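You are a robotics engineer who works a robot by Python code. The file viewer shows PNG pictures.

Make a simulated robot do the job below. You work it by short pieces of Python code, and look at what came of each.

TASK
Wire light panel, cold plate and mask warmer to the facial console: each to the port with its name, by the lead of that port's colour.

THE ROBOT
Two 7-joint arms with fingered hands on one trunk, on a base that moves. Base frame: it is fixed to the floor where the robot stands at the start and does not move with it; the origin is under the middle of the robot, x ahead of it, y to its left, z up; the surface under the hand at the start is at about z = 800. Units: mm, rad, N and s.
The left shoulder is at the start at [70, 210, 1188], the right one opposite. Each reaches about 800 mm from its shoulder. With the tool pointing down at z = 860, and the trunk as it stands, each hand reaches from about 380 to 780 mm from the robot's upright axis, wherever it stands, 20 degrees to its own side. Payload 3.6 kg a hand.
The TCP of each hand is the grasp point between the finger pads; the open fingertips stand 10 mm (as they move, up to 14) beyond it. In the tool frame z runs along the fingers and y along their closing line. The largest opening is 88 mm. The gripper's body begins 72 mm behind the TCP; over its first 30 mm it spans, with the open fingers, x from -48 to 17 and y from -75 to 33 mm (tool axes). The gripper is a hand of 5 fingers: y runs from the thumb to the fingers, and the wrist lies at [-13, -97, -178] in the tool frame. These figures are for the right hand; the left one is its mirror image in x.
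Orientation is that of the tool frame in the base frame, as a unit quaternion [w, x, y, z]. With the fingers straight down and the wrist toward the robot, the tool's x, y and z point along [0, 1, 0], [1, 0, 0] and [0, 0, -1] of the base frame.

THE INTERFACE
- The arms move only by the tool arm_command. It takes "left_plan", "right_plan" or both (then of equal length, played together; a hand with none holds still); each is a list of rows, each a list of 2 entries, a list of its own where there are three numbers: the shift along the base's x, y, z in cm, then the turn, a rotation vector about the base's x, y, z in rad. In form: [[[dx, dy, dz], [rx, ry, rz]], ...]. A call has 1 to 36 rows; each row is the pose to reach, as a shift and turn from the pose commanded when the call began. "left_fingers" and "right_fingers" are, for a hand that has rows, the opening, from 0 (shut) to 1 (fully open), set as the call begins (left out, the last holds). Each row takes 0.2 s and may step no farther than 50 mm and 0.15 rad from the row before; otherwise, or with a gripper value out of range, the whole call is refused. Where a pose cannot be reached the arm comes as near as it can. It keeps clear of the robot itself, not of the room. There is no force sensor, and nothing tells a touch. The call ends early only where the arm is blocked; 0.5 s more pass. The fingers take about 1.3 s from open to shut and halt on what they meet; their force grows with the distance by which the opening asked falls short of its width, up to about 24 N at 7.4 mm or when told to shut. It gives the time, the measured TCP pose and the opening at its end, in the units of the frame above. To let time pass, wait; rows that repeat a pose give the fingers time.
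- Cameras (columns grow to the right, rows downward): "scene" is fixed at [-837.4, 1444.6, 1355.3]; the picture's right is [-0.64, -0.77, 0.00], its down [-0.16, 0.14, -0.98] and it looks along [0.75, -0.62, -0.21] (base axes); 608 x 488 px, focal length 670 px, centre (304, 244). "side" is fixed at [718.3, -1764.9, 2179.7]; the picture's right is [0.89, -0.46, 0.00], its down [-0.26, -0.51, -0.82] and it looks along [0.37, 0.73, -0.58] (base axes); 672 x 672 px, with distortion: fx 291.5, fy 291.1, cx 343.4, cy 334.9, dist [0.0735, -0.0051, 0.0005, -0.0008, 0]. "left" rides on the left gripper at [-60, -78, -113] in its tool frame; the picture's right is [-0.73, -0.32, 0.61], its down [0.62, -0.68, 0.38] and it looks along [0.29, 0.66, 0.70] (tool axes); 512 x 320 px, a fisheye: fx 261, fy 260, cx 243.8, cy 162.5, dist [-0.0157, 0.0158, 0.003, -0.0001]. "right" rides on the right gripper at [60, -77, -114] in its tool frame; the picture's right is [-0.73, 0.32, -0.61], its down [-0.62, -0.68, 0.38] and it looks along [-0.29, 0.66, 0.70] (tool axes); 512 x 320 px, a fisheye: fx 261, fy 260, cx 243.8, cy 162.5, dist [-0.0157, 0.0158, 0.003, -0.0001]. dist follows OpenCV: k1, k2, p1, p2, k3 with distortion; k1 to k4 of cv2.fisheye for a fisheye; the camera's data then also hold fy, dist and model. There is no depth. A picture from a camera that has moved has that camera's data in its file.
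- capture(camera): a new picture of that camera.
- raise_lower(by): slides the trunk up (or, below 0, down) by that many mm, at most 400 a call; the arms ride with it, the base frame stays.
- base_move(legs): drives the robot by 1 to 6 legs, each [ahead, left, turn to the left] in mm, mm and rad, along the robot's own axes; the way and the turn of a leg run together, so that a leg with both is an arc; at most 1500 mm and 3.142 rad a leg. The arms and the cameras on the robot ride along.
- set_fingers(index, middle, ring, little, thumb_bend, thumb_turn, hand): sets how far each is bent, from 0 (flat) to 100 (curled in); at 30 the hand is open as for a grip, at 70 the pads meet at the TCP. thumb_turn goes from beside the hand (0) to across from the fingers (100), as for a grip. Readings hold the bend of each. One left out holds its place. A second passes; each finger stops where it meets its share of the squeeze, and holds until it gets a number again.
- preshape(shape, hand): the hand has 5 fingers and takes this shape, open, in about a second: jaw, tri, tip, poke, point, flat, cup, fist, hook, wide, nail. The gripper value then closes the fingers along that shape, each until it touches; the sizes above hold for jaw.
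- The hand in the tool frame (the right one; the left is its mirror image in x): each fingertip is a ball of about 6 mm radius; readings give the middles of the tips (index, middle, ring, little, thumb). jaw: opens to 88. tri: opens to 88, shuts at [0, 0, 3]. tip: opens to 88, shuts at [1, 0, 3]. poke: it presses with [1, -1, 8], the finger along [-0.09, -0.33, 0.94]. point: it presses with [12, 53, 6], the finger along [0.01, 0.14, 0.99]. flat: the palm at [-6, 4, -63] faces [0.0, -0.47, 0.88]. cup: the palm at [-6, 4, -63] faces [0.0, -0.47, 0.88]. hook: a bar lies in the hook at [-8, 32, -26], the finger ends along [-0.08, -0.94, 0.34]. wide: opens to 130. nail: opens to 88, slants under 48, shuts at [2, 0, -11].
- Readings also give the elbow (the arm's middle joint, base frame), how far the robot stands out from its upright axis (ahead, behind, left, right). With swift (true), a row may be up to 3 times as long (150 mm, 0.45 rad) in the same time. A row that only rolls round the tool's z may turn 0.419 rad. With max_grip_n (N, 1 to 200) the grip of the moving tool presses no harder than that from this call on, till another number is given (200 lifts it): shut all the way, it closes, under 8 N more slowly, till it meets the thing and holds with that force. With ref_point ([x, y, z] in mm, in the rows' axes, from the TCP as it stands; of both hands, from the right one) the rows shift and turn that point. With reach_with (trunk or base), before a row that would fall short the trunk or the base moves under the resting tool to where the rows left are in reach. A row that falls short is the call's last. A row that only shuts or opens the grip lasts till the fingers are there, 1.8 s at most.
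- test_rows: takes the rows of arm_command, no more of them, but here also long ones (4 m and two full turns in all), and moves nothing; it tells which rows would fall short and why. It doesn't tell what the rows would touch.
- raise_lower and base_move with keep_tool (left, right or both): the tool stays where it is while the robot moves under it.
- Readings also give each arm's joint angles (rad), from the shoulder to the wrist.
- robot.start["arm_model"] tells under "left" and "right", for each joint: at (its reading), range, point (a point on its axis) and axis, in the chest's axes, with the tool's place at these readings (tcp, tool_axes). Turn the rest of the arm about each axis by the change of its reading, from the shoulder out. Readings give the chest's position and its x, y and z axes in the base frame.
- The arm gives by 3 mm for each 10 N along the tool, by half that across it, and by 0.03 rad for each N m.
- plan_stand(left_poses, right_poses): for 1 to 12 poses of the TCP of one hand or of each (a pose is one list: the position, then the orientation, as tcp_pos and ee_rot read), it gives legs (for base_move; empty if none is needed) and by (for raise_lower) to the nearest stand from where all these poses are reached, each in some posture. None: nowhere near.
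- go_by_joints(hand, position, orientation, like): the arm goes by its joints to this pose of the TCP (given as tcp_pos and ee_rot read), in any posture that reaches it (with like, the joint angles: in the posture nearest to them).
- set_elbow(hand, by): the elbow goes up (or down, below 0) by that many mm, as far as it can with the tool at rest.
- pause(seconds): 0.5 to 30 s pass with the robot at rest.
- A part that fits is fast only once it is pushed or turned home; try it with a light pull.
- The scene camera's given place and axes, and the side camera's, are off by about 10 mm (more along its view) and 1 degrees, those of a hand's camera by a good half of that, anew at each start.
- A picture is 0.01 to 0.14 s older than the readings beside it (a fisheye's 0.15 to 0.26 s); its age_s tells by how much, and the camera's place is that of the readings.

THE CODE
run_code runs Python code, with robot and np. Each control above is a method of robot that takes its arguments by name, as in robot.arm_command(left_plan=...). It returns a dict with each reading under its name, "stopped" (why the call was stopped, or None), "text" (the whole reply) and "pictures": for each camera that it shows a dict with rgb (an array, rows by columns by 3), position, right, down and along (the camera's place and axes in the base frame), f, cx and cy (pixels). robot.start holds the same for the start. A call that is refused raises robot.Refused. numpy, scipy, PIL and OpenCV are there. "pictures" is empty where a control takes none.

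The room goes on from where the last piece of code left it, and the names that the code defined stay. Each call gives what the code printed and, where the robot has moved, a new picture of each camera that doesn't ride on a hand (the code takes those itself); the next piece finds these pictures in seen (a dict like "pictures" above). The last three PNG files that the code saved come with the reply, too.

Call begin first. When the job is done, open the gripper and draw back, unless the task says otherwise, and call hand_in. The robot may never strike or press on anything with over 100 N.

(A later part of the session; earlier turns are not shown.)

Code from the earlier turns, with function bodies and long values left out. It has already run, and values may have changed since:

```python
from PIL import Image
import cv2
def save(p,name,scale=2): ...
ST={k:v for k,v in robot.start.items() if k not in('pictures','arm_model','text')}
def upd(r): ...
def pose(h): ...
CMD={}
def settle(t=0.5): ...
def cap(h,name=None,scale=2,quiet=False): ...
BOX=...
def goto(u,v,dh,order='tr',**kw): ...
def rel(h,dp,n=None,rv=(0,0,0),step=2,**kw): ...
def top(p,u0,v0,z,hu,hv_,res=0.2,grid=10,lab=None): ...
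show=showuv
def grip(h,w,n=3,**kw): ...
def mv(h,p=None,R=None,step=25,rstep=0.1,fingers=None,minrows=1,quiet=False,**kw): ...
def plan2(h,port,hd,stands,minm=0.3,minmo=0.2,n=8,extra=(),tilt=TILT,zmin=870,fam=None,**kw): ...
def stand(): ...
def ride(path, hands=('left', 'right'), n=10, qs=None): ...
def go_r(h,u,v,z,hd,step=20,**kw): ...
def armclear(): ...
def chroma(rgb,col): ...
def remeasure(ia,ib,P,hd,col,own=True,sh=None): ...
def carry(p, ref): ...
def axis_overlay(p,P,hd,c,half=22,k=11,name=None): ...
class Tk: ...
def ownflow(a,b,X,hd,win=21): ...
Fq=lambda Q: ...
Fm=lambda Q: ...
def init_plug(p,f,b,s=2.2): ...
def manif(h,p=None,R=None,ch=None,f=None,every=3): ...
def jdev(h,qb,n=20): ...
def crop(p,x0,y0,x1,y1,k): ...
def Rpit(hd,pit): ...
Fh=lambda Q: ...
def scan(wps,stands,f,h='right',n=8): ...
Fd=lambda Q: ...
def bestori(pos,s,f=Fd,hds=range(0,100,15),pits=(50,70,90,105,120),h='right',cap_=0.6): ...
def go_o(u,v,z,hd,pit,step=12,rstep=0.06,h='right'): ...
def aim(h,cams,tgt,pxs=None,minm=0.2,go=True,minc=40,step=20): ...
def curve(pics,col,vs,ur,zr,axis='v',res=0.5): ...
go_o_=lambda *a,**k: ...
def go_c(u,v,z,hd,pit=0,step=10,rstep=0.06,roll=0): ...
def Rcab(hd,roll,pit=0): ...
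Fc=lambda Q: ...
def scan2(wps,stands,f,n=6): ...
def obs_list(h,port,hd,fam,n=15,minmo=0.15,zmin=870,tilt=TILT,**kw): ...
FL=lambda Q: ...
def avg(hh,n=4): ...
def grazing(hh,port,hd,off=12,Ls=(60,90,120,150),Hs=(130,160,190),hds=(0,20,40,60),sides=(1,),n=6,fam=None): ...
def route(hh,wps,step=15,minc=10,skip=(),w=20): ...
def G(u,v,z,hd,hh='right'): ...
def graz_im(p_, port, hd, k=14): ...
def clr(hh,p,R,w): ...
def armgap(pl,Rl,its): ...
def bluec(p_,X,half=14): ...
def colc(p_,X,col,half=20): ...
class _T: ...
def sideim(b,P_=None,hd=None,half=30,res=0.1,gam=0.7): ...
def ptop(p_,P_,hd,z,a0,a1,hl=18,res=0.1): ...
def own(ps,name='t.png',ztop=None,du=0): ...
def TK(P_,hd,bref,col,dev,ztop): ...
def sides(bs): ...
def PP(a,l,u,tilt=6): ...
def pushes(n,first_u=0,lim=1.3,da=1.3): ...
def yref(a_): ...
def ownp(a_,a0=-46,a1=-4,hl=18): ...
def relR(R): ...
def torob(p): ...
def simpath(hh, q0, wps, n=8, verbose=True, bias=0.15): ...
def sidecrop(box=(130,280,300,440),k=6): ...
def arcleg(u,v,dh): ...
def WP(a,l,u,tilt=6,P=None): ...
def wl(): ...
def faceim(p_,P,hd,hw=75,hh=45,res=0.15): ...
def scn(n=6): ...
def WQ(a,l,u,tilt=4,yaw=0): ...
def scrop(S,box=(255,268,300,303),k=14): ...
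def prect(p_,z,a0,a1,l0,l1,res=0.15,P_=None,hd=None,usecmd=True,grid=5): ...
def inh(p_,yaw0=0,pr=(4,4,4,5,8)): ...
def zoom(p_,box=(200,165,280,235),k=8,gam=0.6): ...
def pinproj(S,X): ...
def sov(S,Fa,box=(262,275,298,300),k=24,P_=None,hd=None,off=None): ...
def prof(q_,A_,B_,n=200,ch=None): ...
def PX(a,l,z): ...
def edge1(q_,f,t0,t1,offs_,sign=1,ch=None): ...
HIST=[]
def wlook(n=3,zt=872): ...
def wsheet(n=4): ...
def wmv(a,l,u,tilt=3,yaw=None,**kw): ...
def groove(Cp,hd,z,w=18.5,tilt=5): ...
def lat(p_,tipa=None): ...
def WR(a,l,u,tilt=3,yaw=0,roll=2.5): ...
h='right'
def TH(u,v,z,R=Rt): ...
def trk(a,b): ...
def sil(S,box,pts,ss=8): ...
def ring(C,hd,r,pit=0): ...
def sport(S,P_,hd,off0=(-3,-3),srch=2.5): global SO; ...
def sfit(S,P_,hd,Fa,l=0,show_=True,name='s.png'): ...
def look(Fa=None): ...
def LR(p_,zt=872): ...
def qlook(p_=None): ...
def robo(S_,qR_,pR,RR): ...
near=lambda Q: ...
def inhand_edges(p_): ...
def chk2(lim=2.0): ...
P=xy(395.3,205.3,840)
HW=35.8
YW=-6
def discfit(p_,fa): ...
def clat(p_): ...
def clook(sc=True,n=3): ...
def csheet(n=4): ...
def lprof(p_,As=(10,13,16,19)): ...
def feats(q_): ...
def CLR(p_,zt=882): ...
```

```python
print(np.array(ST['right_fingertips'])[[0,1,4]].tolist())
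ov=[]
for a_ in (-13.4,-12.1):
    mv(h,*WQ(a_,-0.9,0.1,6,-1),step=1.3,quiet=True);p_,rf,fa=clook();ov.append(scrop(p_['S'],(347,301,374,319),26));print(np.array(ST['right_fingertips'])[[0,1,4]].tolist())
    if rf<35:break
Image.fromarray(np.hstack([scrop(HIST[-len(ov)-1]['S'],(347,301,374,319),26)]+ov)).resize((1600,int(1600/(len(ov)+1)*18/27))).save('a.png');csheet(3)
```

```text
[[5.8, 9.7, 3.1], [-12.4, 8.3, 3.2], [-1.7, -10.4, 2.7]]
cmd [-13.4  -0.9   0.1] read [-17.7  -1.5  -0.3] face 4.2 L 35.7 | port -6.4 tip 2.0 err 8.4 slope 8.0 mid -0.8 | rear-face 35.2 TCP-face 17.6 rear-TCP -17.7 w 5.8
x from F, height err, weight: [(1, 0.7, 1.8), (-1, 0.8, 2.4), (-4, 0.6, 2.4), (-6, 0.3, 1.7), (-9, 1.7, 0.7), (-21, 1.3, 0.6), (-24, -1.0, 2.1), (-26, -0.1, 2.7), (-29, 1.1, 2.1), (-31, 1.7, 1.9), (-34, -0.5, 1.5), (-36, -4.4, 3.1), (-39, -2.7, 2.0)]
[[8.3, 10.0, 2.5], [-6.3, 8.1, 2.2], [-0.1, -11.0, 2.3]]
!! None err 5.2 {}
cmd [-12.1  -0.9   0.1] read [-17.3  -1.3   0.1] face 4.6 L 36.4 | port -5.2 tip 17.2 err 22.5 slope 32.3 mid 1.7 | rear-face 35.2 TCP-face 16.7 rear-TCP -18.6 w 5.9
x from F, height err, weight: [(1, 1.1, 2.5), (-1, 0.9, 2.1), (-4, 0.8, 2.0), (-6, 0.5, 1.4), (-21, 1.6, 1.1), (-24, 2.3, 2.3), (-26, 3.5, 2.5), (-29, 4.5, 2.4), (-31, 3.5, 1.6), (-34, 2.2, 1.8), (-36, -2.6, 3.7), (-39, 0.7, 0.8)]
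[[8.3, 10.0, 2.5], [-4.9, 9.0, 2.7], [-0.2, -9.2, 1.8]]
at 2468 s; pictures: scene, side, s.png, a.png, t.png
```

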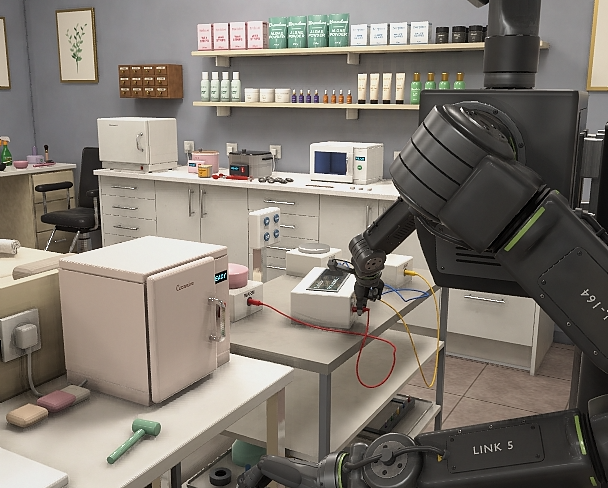

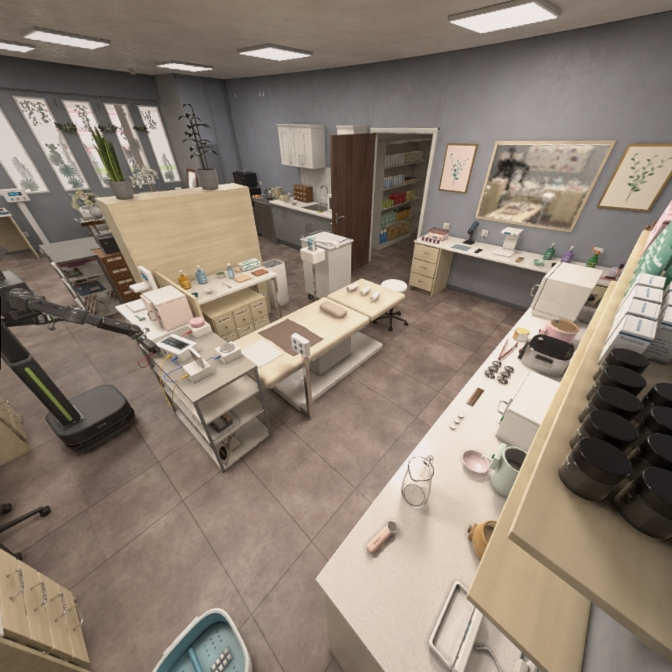

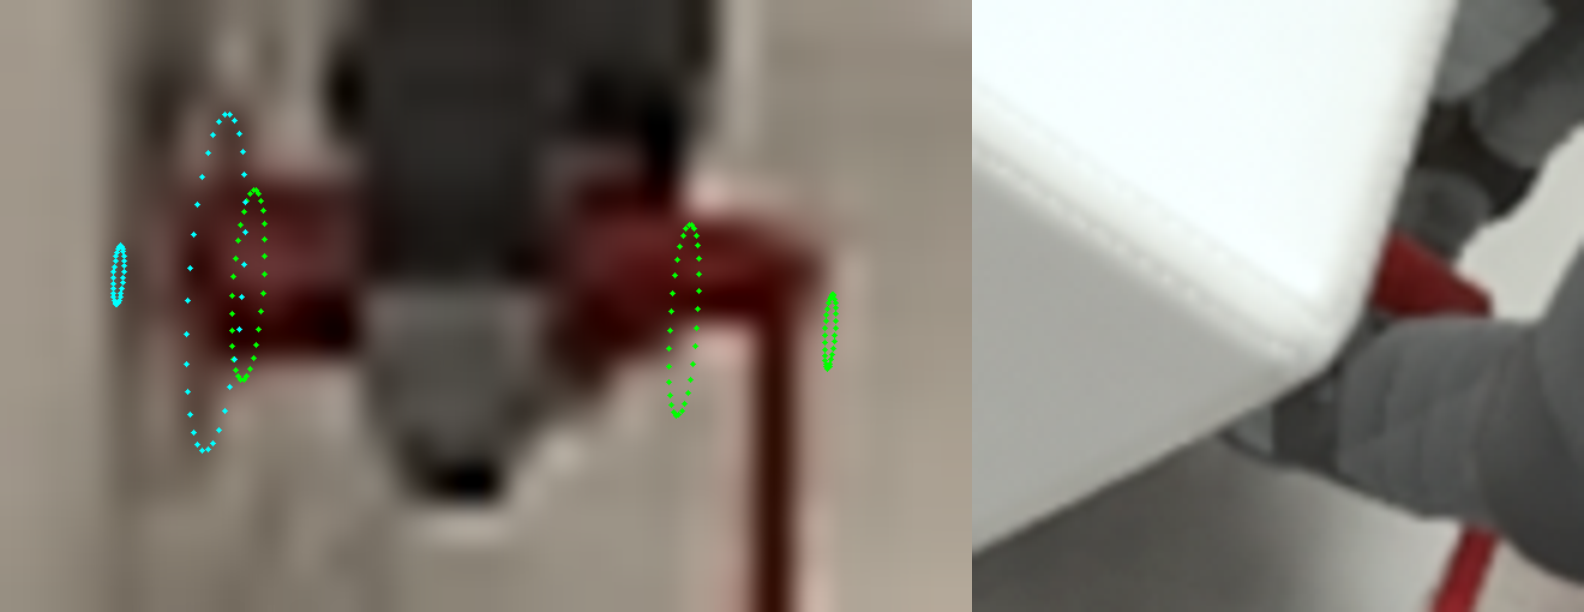

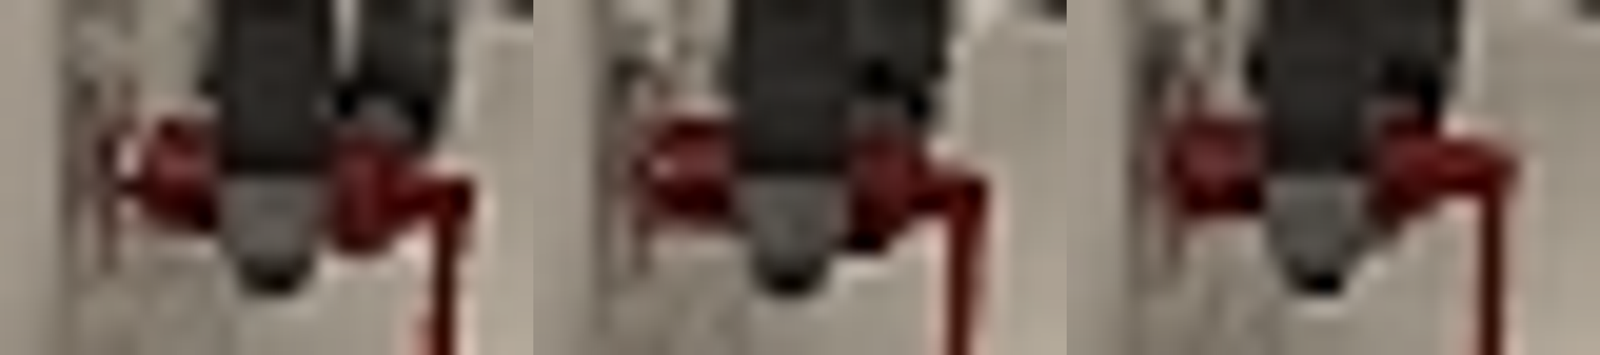

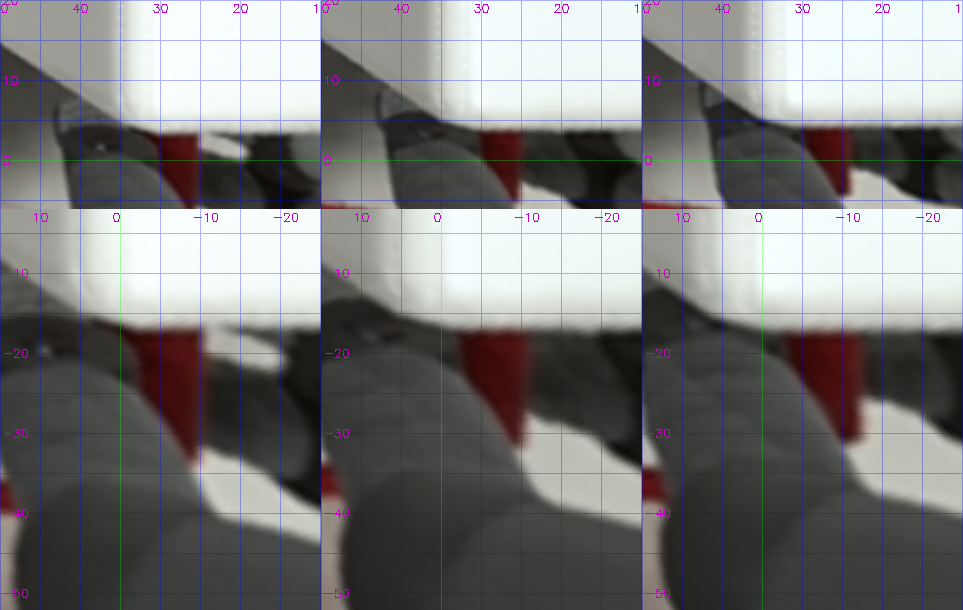

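```python
mv(h,*WQ(-16.5,-0.9,0.6,6,-1),step=4.5,quiet=True,fingers=21/88)
settle();p_,rf,fa=clook();csheet(2)
```

```text
cmd [-16.5  -0.9   0.6] read [-18.3  -1.3   0.3] face 1.8 L 36.5 | port -4.8 tip 6.3 err 11.2 slope 16.1 mid -0.3 | rear-face 35.2 TCP-face 18.3 rear-TCP -16.9 w 22.5
x from F, height err, weight: [(1, 0.8, 2.4), (-2, 0.7, 2.0), (-4, 0.6, 1.8), (-6, 0.6, 1.1), (-21, 2.5, 0.9), (-24, 2.5, 2.2), (-26, 3.0, 2.4), (-29, 3.1, 1.9), (-31, 4.2, 2.0), (-34, 1.9, 1.7), (-36, -2.9, 3.5), (-39, 0.4, 0.8)]
at 2470 s; pictures: scene, side, s.png, t.png
```

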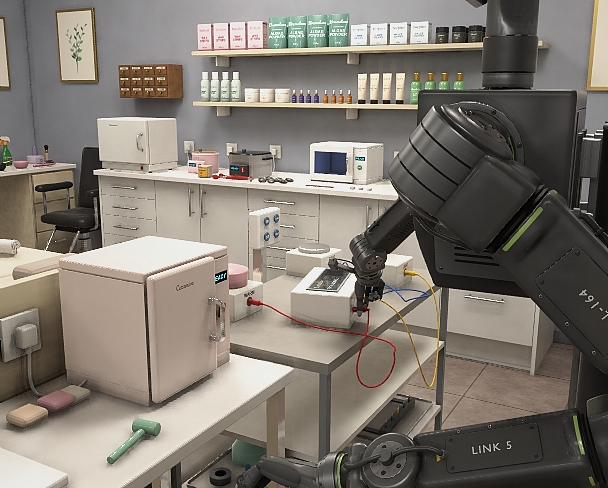

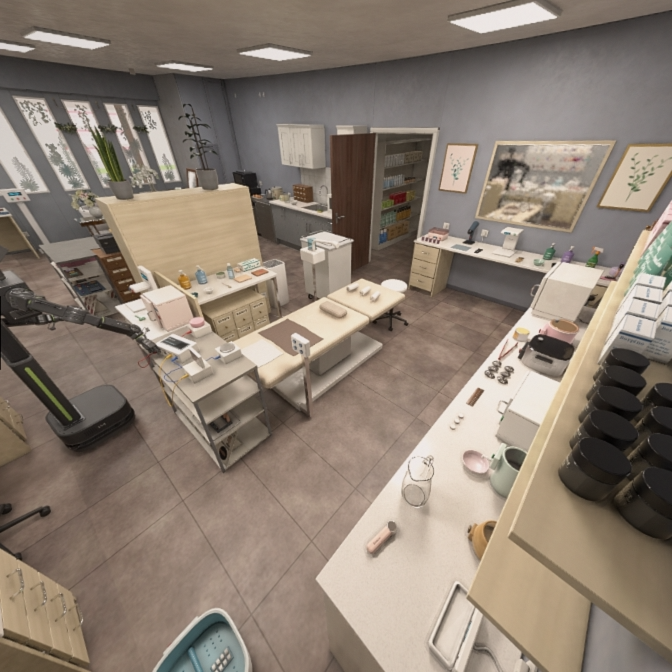

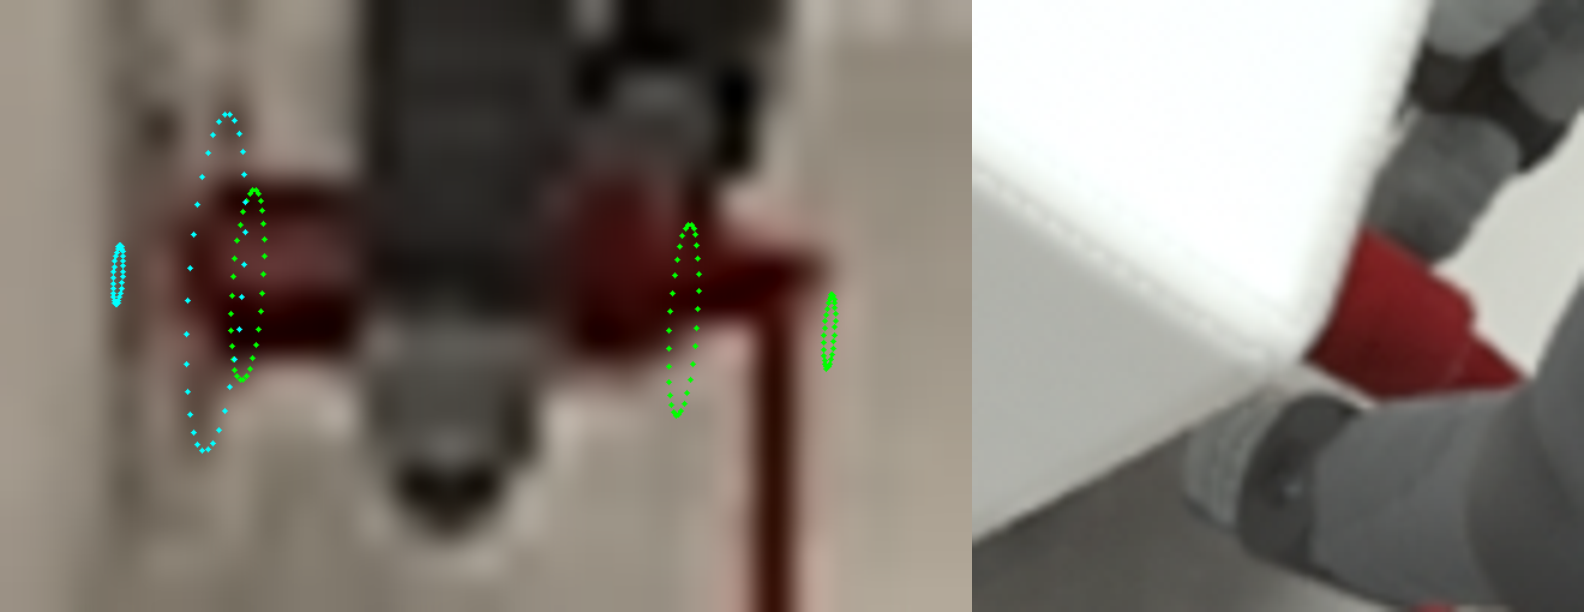

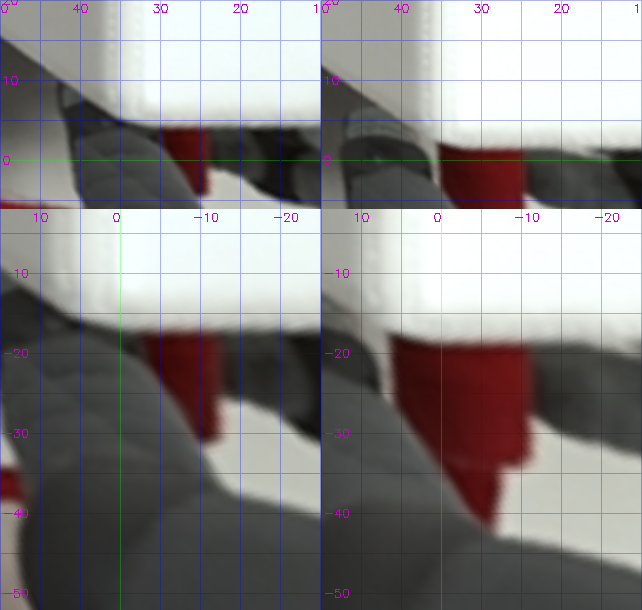

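```python
mv(h,*WQ(-22,-1,27,6,-1),step=3,quiet=True)
mv(h,*WQ(-56,0,27,4,0),step=6);settle()
pg=avg(h,4);pg['cmd']=CMD[h]
Image.fromarray(graz_im(pg,PX(1.8,0,840),HW)).save('t.png');save(pg,'r.png',2)
S=scn(8);ov=sfit(S,P,HW,-1.5,name=None);Image.fromarray(np.hstack([cv2.resize(ov,(953,600)),scrop(S,(345,287,385,317),20)])).save('s.png')
```

```text
right uv [341.8 191.6 868.1] cmd [341.  191.5 867. ] w 22.5 q [1.25, 1.34, -2.04, 1.43, 0.67, -0.9, 2.16]
x from F, height err, weight: [(3, -0.3, 2.2), (0, 1.3, 3.1), (-2, 1.2, 2.7), (-5, 1.2, 2.6), (-7, 1.5, 2.7), (-10, 1.6, 2.7), (-12, 1.9, 2.6), (-15, 1.9, 2.7), (-17, 2.2, 2.7), (-20, 2.4, 2.8), (-22, 2.7, 2.9), (-25, 2.9, 2.8), (-27, 2.9, 2.8), (-29, 3.7, 2.5), (-32, 3.4, 2.0), (-34, 1.6, 2.2), (-37, -2.4, 3.8), (-39, -0.0, 1.3)]
at 2475 s; pictures: scene, side, t.png, r.png, s.png
```

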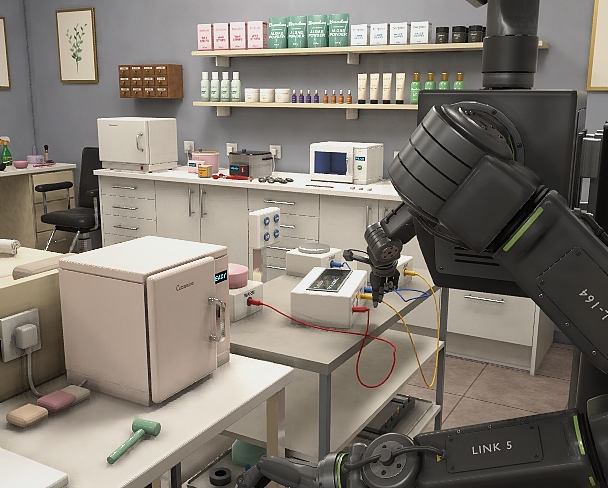

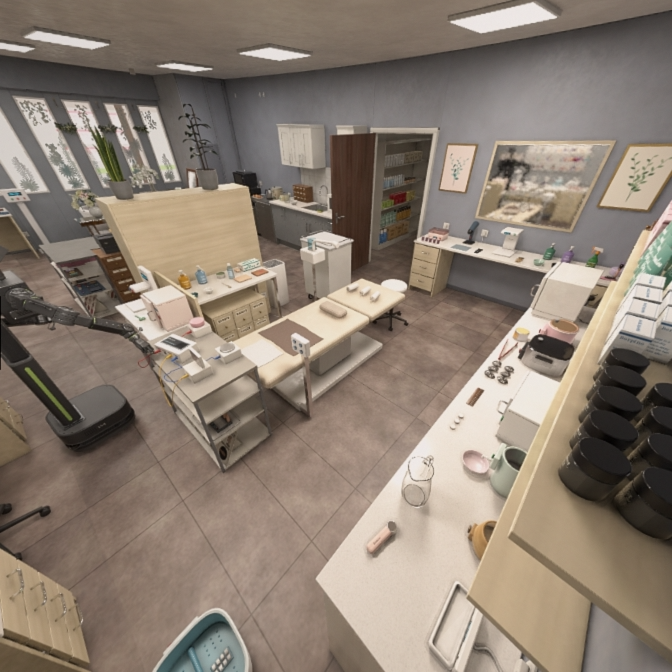

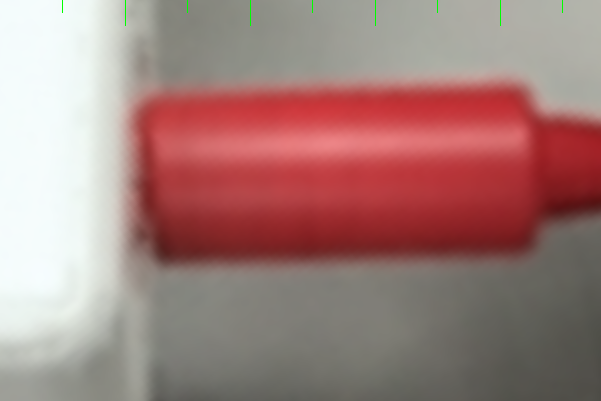

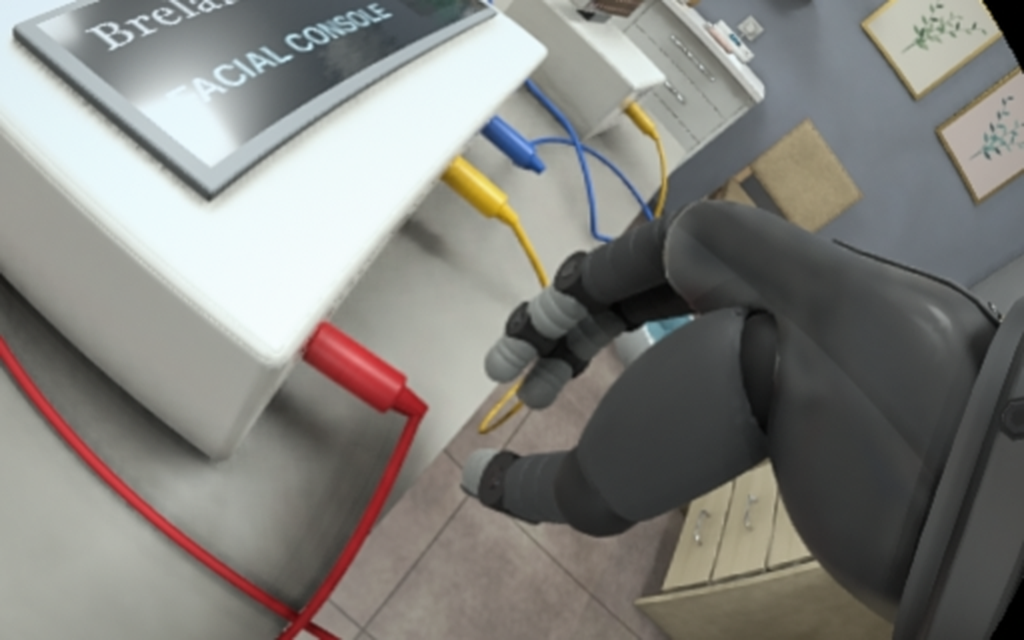

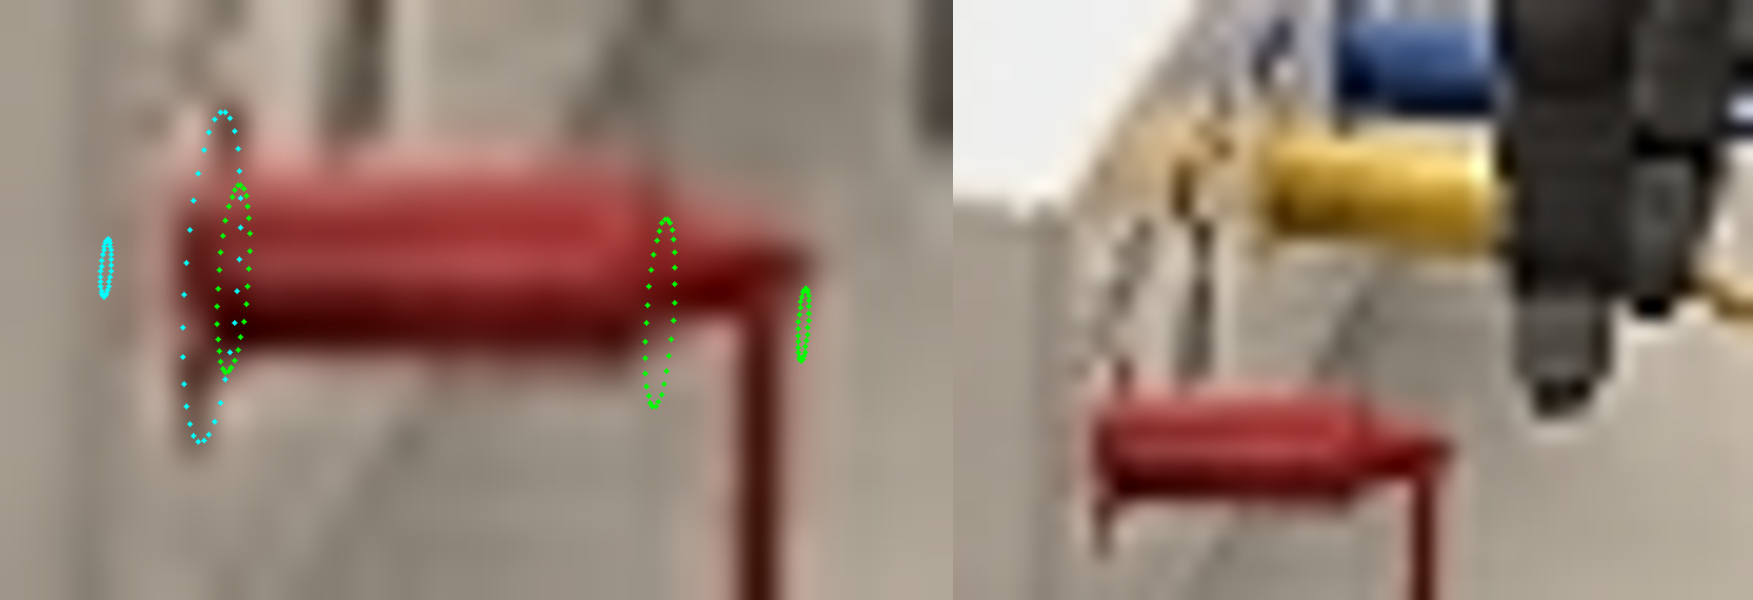

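```python
mv(h,*WQ(-21,-1.3,24,3,-1),step=6,quiet=True)
mv(h,*WQ(-20,-1.3,3.6,3,-1),step=3,quiet=True);settle();clook(sc=False)
grip(h,0,n=7,max_grip_n=9);clook(sc=False)
ov=[]
for a_ in (-18.3,-16.8,-20,-22,-23.5,-20.5):
    mv(h,*WQ(a_,-1.3,3.4,3,-1),step=1.7,quiet=True);p_,rf,fa=clook(sc=False,n=2);ov.append(scrop(scn(3),(347,301,374,319),16))
grip(h,22,n=3);clook()
Image.fromarray(np.vstack([np.hstack(ov[:3]),np.hstack(ov[3:])])).save('a.png')
```

```text
cmd [-20.   -1.3   3.6] read [-19.6  -2.    3.6] face 0.8 L 36.1 | port -4.9 tip 0.1 err 5.0 slope 4.4 mid -0.6 | rear-face 35.7 TCP-face 20.8 rear-TCP -14.9 w 22.5
grip 11.0 [66.0, 66.0, 100.0, 100.0, 65.0, 100.0] [7.6, 10.0, 3.5] [-8.4, 11.8, 3.3] [0.1, -10.8, 1.7]
cmd [-20.   -1.3   3.6] read [-19.5  -2.    3.5] face 0.4 L 36.0 | port -5.0 tip 4.3 err 9.3 slope 12.7 mid -0.3 | rear-face 35.4 TCP-face 20.4 rear-TCP -15.0 w 11.0
cmd [-18.3  -1.3   3.4] read [-20.1  -1.3   2.5] face 1.6 L 35.9 | port -5.4 tip 5.7 err 11.1 slope 15.0 mid 0.0 | rear-face 35.3 TCP-face 19.9 rear-TCP -15.4 w 11.0
cmd [-16.8  -1.3   3.4] read [-18.9  -2.    3.1] face 2.8 L 35.7 | port -5.7 tip 3.0 err 8.7 slope 10.0 mid -0.3 | rear-face 35.1 TCP-face 19.6 rear-TCP -15.4 w 10.9
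cmd [-20.   -1.3   3.4] read [-19.7  -1.7   2.9] face -0.2 L 35.7 | port -5.7 tip 1.9 err 7.6 slope 8.4 mid -0.7 | rear-face 35.2 TCP-face 19.8 rear-TCP -15.4 w 10.7
cmd [-22.   -1.3   3.4] read [-19.2  -2.3   3.6] face -1.9 L 35.8 | port -5.6 tip 2.6 err 8.2 slope 9.6 mid -0.5 | rear-face 35.0 TCP-face 20.1 rear-TCP -14.9 w 10.7
cmd [-23.5  -1.3   3.4] read [-21.5  -1.4   3.4] face -2.3 L 35.1 | port -6.6 tip 0.9 err 7.5 slope 6.9 mid -0.9 | rear-face 35.5 TCP-face 21.2 rear-TCP -14.3 w 10.7
cmd [-20.5  -1.3   3.4] read [-21.5  -1.6   3.4] face 0.9 L 35.5 | port -6.0 tip 2.3 err 8.3 slope 9.1 mid -0.6 | rear-face 35.4 TCP-face 21.4 rear-TCP -14.0 w 10.7
grip 22.6 [60.0, 61.0, 96.0, 98.0, 60.0, 100.0] [6.5, 16.7, 2.6] [-6.7, 16.1, 3.2] [0.2, -17.1, 2.1]
cmd [-20.5  -1.3   3.4] read [-20.4  -1.8   1.9] face 1.5 L 35.9 | port -5.3 tip 1.5 err 6.8 slope 6.9 mid -0.3 | rear-face 35.0 TCP-face 22.0 rear-TCP -13.0 w 22.6
x from F, height err, weight: [(1, 1.3, 2.6), (-2, 1.1, 2.4), (-4, 1.1, 2.3), (-7, 1.3, 2.3), (-9, 0.8, 1.7), (-12, 2.2, 0.8), (-24, 3.3, 0.6), (-27, 1.1, 2.1), (-29, 2.4, 2.1), (-31, 2.5, 1.9), (-34, 2.2, 1.7), (-36, -2.7, 3.6), (-39, -1.5, 0.6)]
at 2486 s; pictures: scene, side, s.png, a.png
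```

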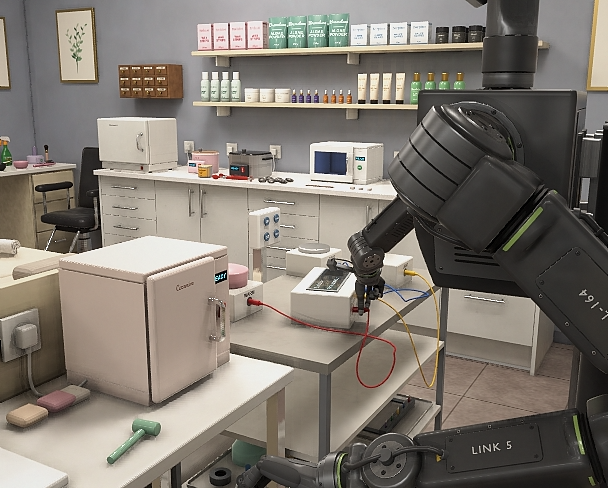

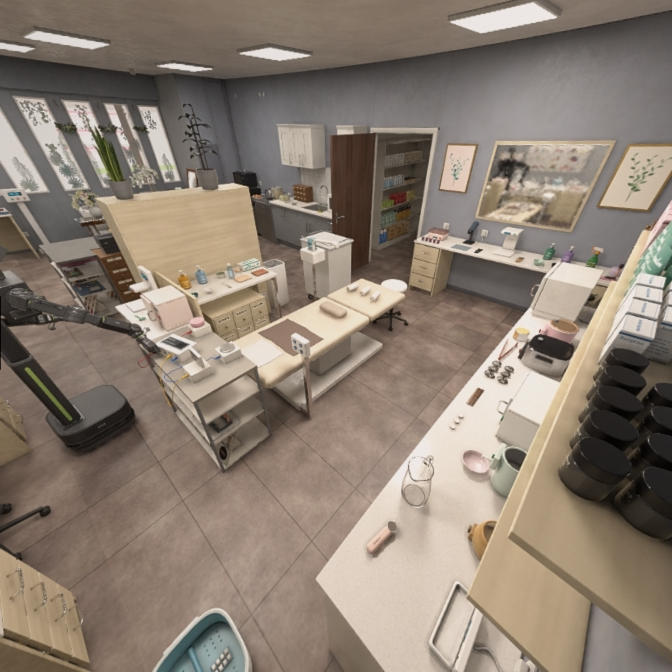

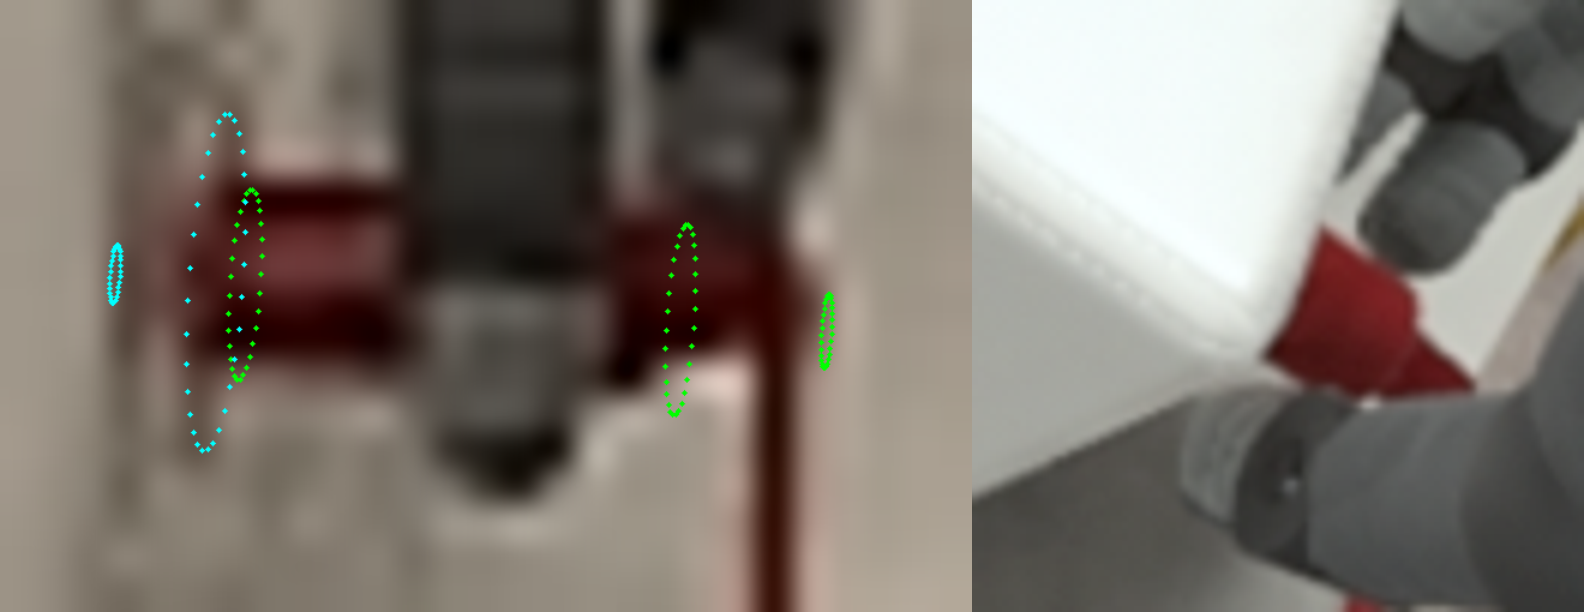

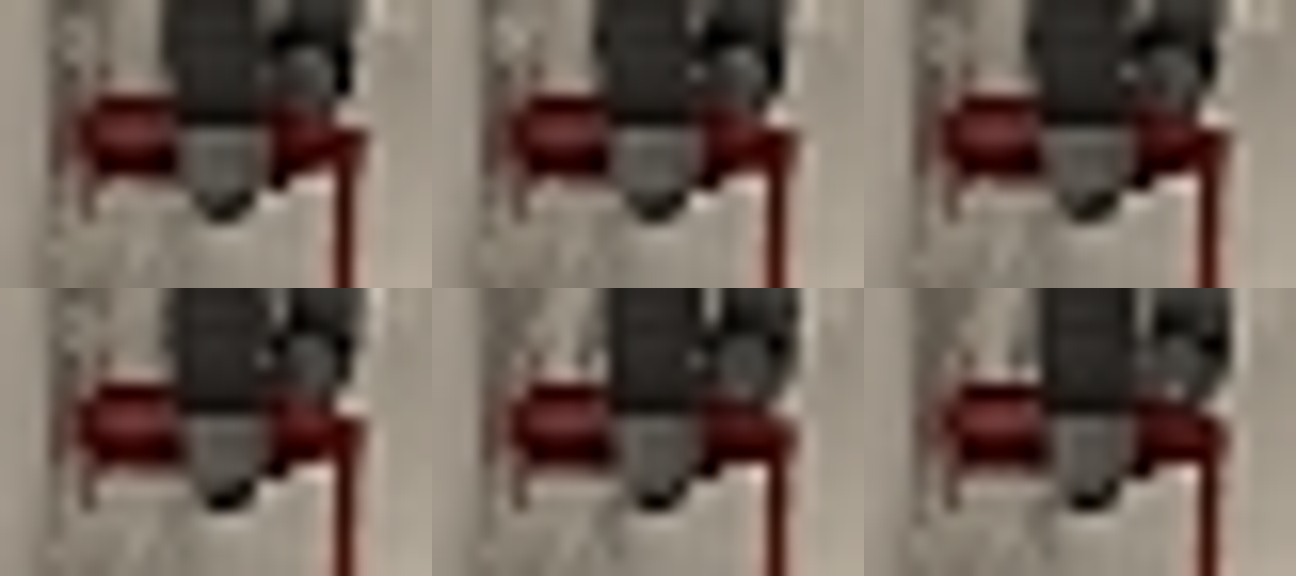

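```python
show('right'); show('left')
print(BOX)
```

```text
right uv [376.  198.5 841.9] cmd [375.8 199.  843.4] w 22.6 q [1.23, 1.17, -2.07, 1.23, 0.78, -0.86, 2.14]
left uv [ 146.9 1050.9  859.3] cmd None w 13.0 q [-0.95, 0.01, 0.1, 2.17, -0.87, 0.01, 0.36]
{'table': [558, 24, 224, 426, 800, 0], 'console': [494, 141, 75, 125, 885, 14.3], 'warm': [717, 272, 65, 65, 874, -1.9], 'pot': [717, 272, 50, 50, 920, 0], 'cold': [704.5, -178, 65, 65, 872, -2.8], 'light': [473.3, -195.7, 65, 65, 872, -1.3], 'panel': [494.5, -196.5, 9.5, 70, 980, -1.3], 'cabinet': [700, 690, 170, 195, 1050, 0], 'ltable': [638, 1010, 220, 546, 780, 0], 'handle': [520, 595, 25, 20, 965, 0], 'plate': [704.5, -178, 48, 48, 887, 0]}
at 2486 s; pictures: none, as the robot has not moved
```

```python
h='right'
mv(h,*WQ(-23,-1.3,28,3,-1),step=3)
mv(h,*WQ(-45,-1,70,4,0),step=8)
p,R=pose(h)
mv(h,p+np.array([0,0,70]),None,step=10)
print(stand())
save(cap('right')['rgb'],'r.png') if False else None
```

```text
right uv [373.8 198.8 866.9] cmd [373.3 198.4 868. ] w 22.6 q [1.28, 1.24, -2.05, 1.32, 0.78, -0.92, 2.09]
right uv [350.6 191.9 910.7] cmd [351.9 193.2 910. ] w 22.6 q [1.36, 1.41, -2.0, 1.52, 0.71, -1.0, 2.04]
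right uv [349.1 191.  981.1] cmd [350.6 191.9 980.7] w 22.6 q [1.46, 1.54, -1.88, 1.65, 0.77, -1.16, 1.85]
[-107.7  776.8    4.1 1285.4]
at 2492 s; pictures: scene, side
```

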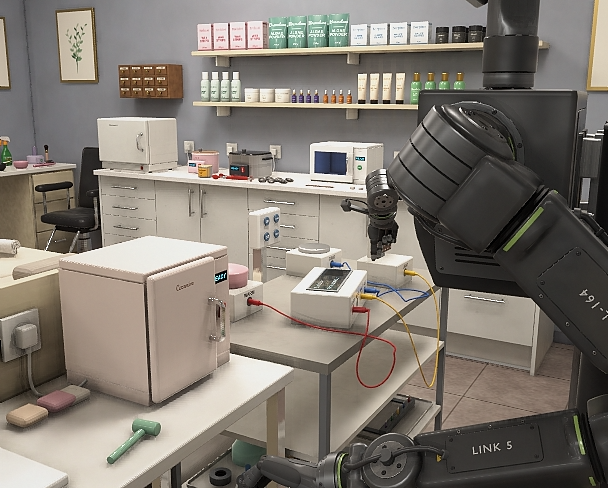

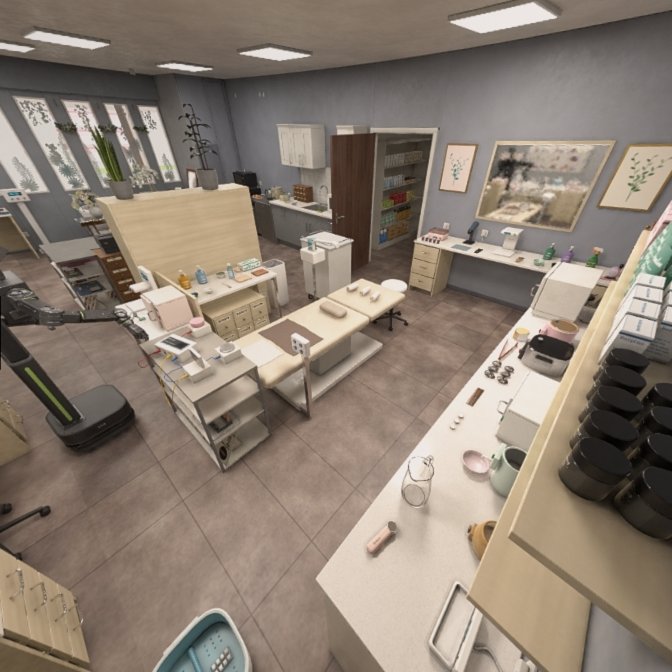

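```python
S=scn()
Image.fromarray(scrop(S,(200,200,460,400),4)).save('s.png')
p=avg('right');save(p,'r.png')
Image.fromarray(top(p,520,200,803,260,230,res=0.6,grid=50,lab=50)).save('t.png')
```

```text
at 2492 s; pictures: s.png, r.png, t.png
```

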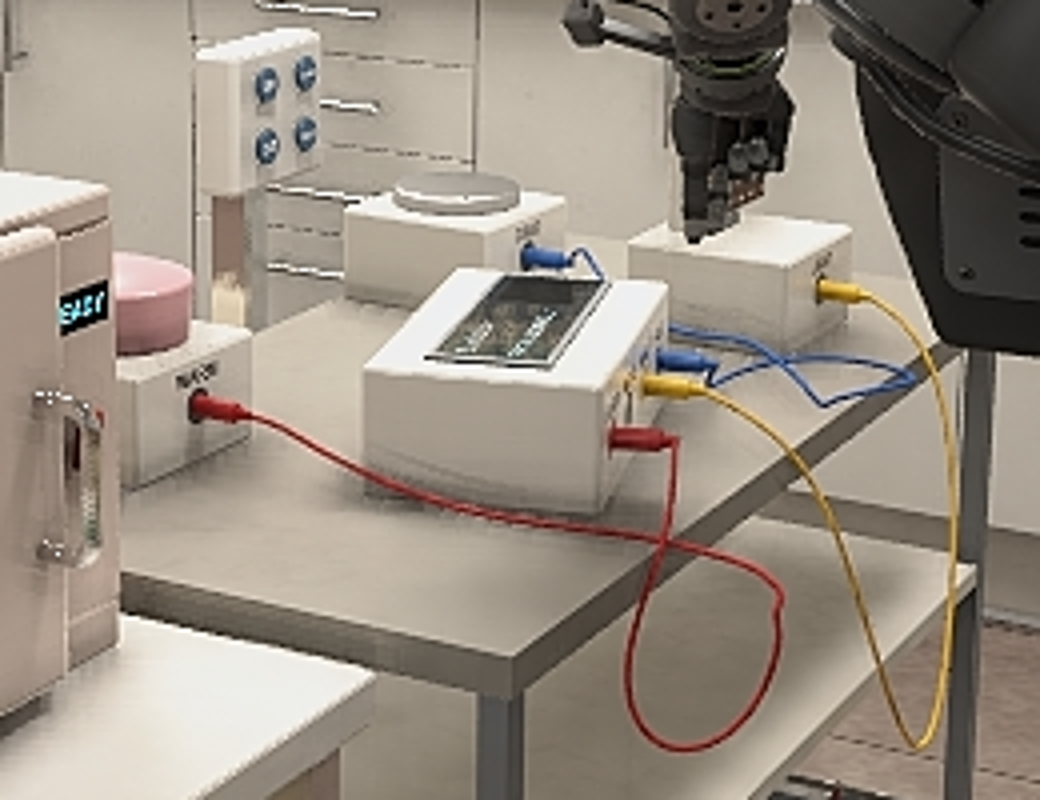

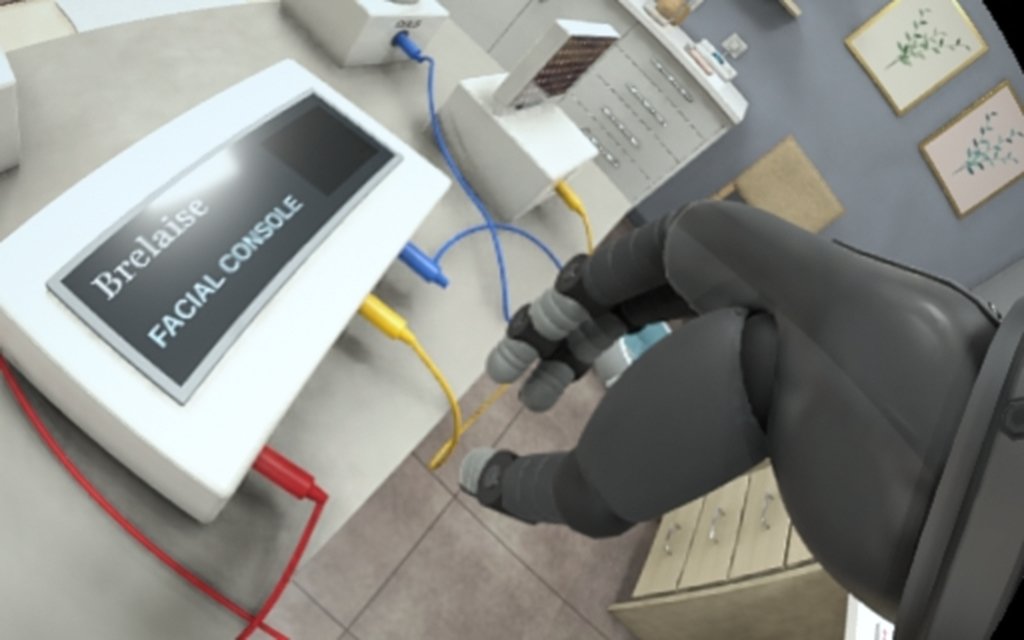

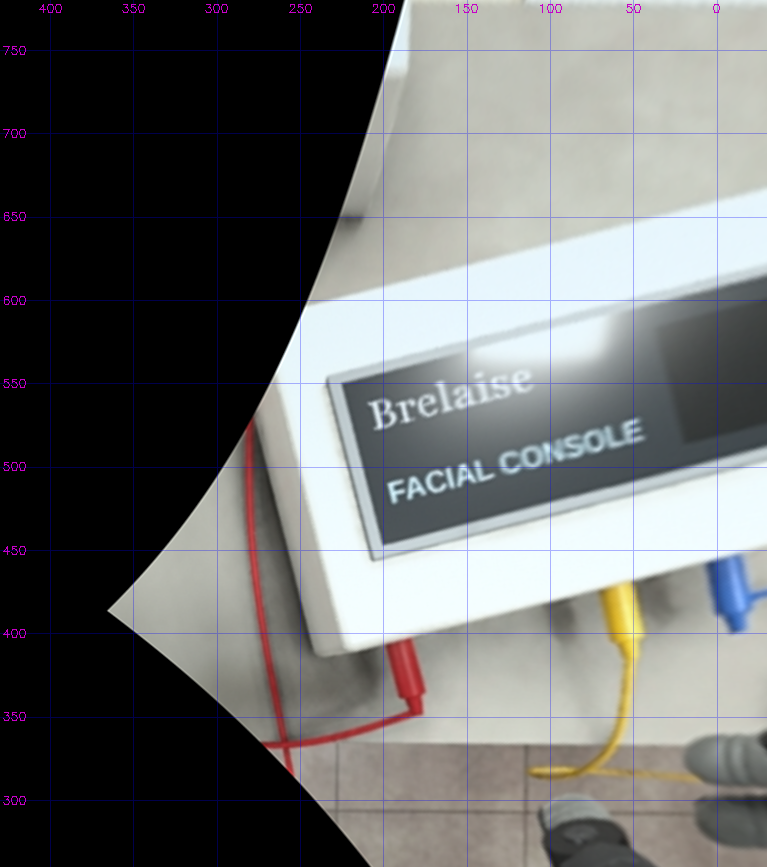

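```python
q0=np.array(ST['right_joint angles'])
s0=tuple(stand())
wps=[(349,191,981,36,2.5,4)+s0,(480,240,1010,55,0,0)+s0,(480,240,1010,55,0,0,-20,660,0,1285),(600,260,1010,70,0,0,-20,660,0,1285),(600,260,1010,70,0,0,55,560,0,1285),(720,275,985,65,0,0,55,560,0,1285),(720,275,897,65,0,0,55,560,0,1285),(720,200,897,65,0,0,55,560,0,1285),(720,110,897,65,0,0,55,560,0,1285)]
print(simpath('right',q0,wps))
ride([(-20,660,0,1285),(55,560,0,1285)],hands=('left',))
```

```text
[480, 240, 1010, 55, 0, 0, np.float64(-107.68743369556893), np.float64(776.8206463682994), np.float64(4.053917662834717), np.float64(1285.4)] m 0.28 jump 0.22 [1.4, 1.2, -1.7, 1.2, 1.0, -1.1, 1.4] (95.0, 'console', 0)
[480, 240, 1010, 55, 0, 0, -20, 660, 0, 1285] m 0.10 jump 0.14 [1.8, 1.2, -2.1, 1.9, 0.9, -1.3, 1.9] (115.0, 'console', 0)
[600, 260, 1010, 70, 0, 0, -20, 660, 0, 1285] m 0.19 jump 0.23 [1.6, 0.9, -2.0, 1.4, 1.0, -1.0, 1.5] (95.0, 'pot', 0)
[600, 260, 1010, 70, 0, 0, 55, 560, 0, 1285] m 0.19 jump 0.24 [1.9, 0.8, -2.3, 1.8, 1.0, -1.2, 2.0] (95.0, 'pot', 0)
[720, 275, 985, 65, 0, 0, 55, 560, 0, 1285] m 0.24 jump 0.18 [1.6, 0.5, -2.2, 1.1, 1.2, -1.1, 1.7] (55.0, 'pot', 0)
[720, 275, 897, 65, 0, 0, 55, 560, 0, 1285] m 0.35 jump 0.05 [1.4, 0.4, -2.1, 0.9, 1.1, -1.0, 1.7] (-33.0, 'pot', 0)
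[720, 200, 897, 65, 0, 0, 55, 560, 0, 1285] m 0.46 jump 0.03 [1.4, 0.5, -2.1, 0.8, 1.1, -0.9, 1.6] (-33.0, 'pot', 0)
[720, 110, 897, 65, 0, 0, 55, 560, 0, 1285] m 0.50 jump 0.09 [1.3, 0.6, -2.0, 0.6, 1.2, -0.7, 1.2] (4.0, 'pot', 16)
(np.float64(0.10410170907716254), array([ 1.3,  0.6, -2. ,  0.6,  1.2, -0.7,  1.2]))
  to [-20.0, 660.0, 0.0, 1285.0] left (164.0, 'ltable', 0, np.float64(1.0)) tcp [255. 918. 859.]
  to [55.0, 560.0, 0.0, 1285.0] left (103.0, 'ltable', 0, np.float64(1.0)) tcp [330. 818. 859.]
at 2492 s; pictures: none, as the robot has not moved
```

```python
go_c(400,220,1015,45,step=12)
go_c(530,255,1015,62,step=12)
goto(-20,660,0,keep_tool='right');show('right')
go_c(620,265,1010,68,step=12)
goto(55,560,0,keep_tool='right');show('right');print(stand())
upd(robot.preshape(shape='wide',hand='right'));CMD.clear()
go_c(715,275,1000,65,step=12)
p=avg('right');save(p,'r.png')
Image.fromarray(top(p,717,272,920,75,75,res=0.25)).save('t.png')
```

```text
right uv [ 401.6  218.6 1014.9] cmd [ 400.  220. 1015.] w 22.6 q [1.52, 1.42, -1.8, 1.55, 0.89, -1.22, 1.58]
right uv [ 530.9  255.8 1015.4] cmd [ 530.  255. 1015.] w 22.6 q [1.49, 1.03, -1.77, 1.02, 1.07, -0.98, 1.18]
base None [-264.1, 601.6, 0.375]
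 at uv [-25.2 656.5] dh -0.014082682594128926
right uv [ 531.2  255.3 1015.5] cmd None w 22.6 q [1.48, 1.11, -1.75, 1.7, 0.82, -1.31, 1.65]
right uv [ 621.2  266.5 1010.3] cmd [ 620.  265. 1010.] w 22.6 q [1.44, 0.85, -1.7, 1.26, 0.9, -1.15, 1.4]
base None [-155.2, 543.9, 0.379]
 at uv [ 54.9 562.9] dh 0.21510043545820068
right uv [ 620.5  267.5 1011.7] cmd None w 22.6 q [1.48, 0.91, -1.76, 1.77, 0.81, -1.42, 1.77]
[  54.9  562.9    0.2 1287.7]
right uv [715.2 275.6 999.2] cmd [ 715.  275. 1000.] w 129.5 q [1.55, 0.61, -1.92, 1.24, 0.98, -1.22, 1.68]
at 2511 s; pictures: scene, side, r.png, t.png
```

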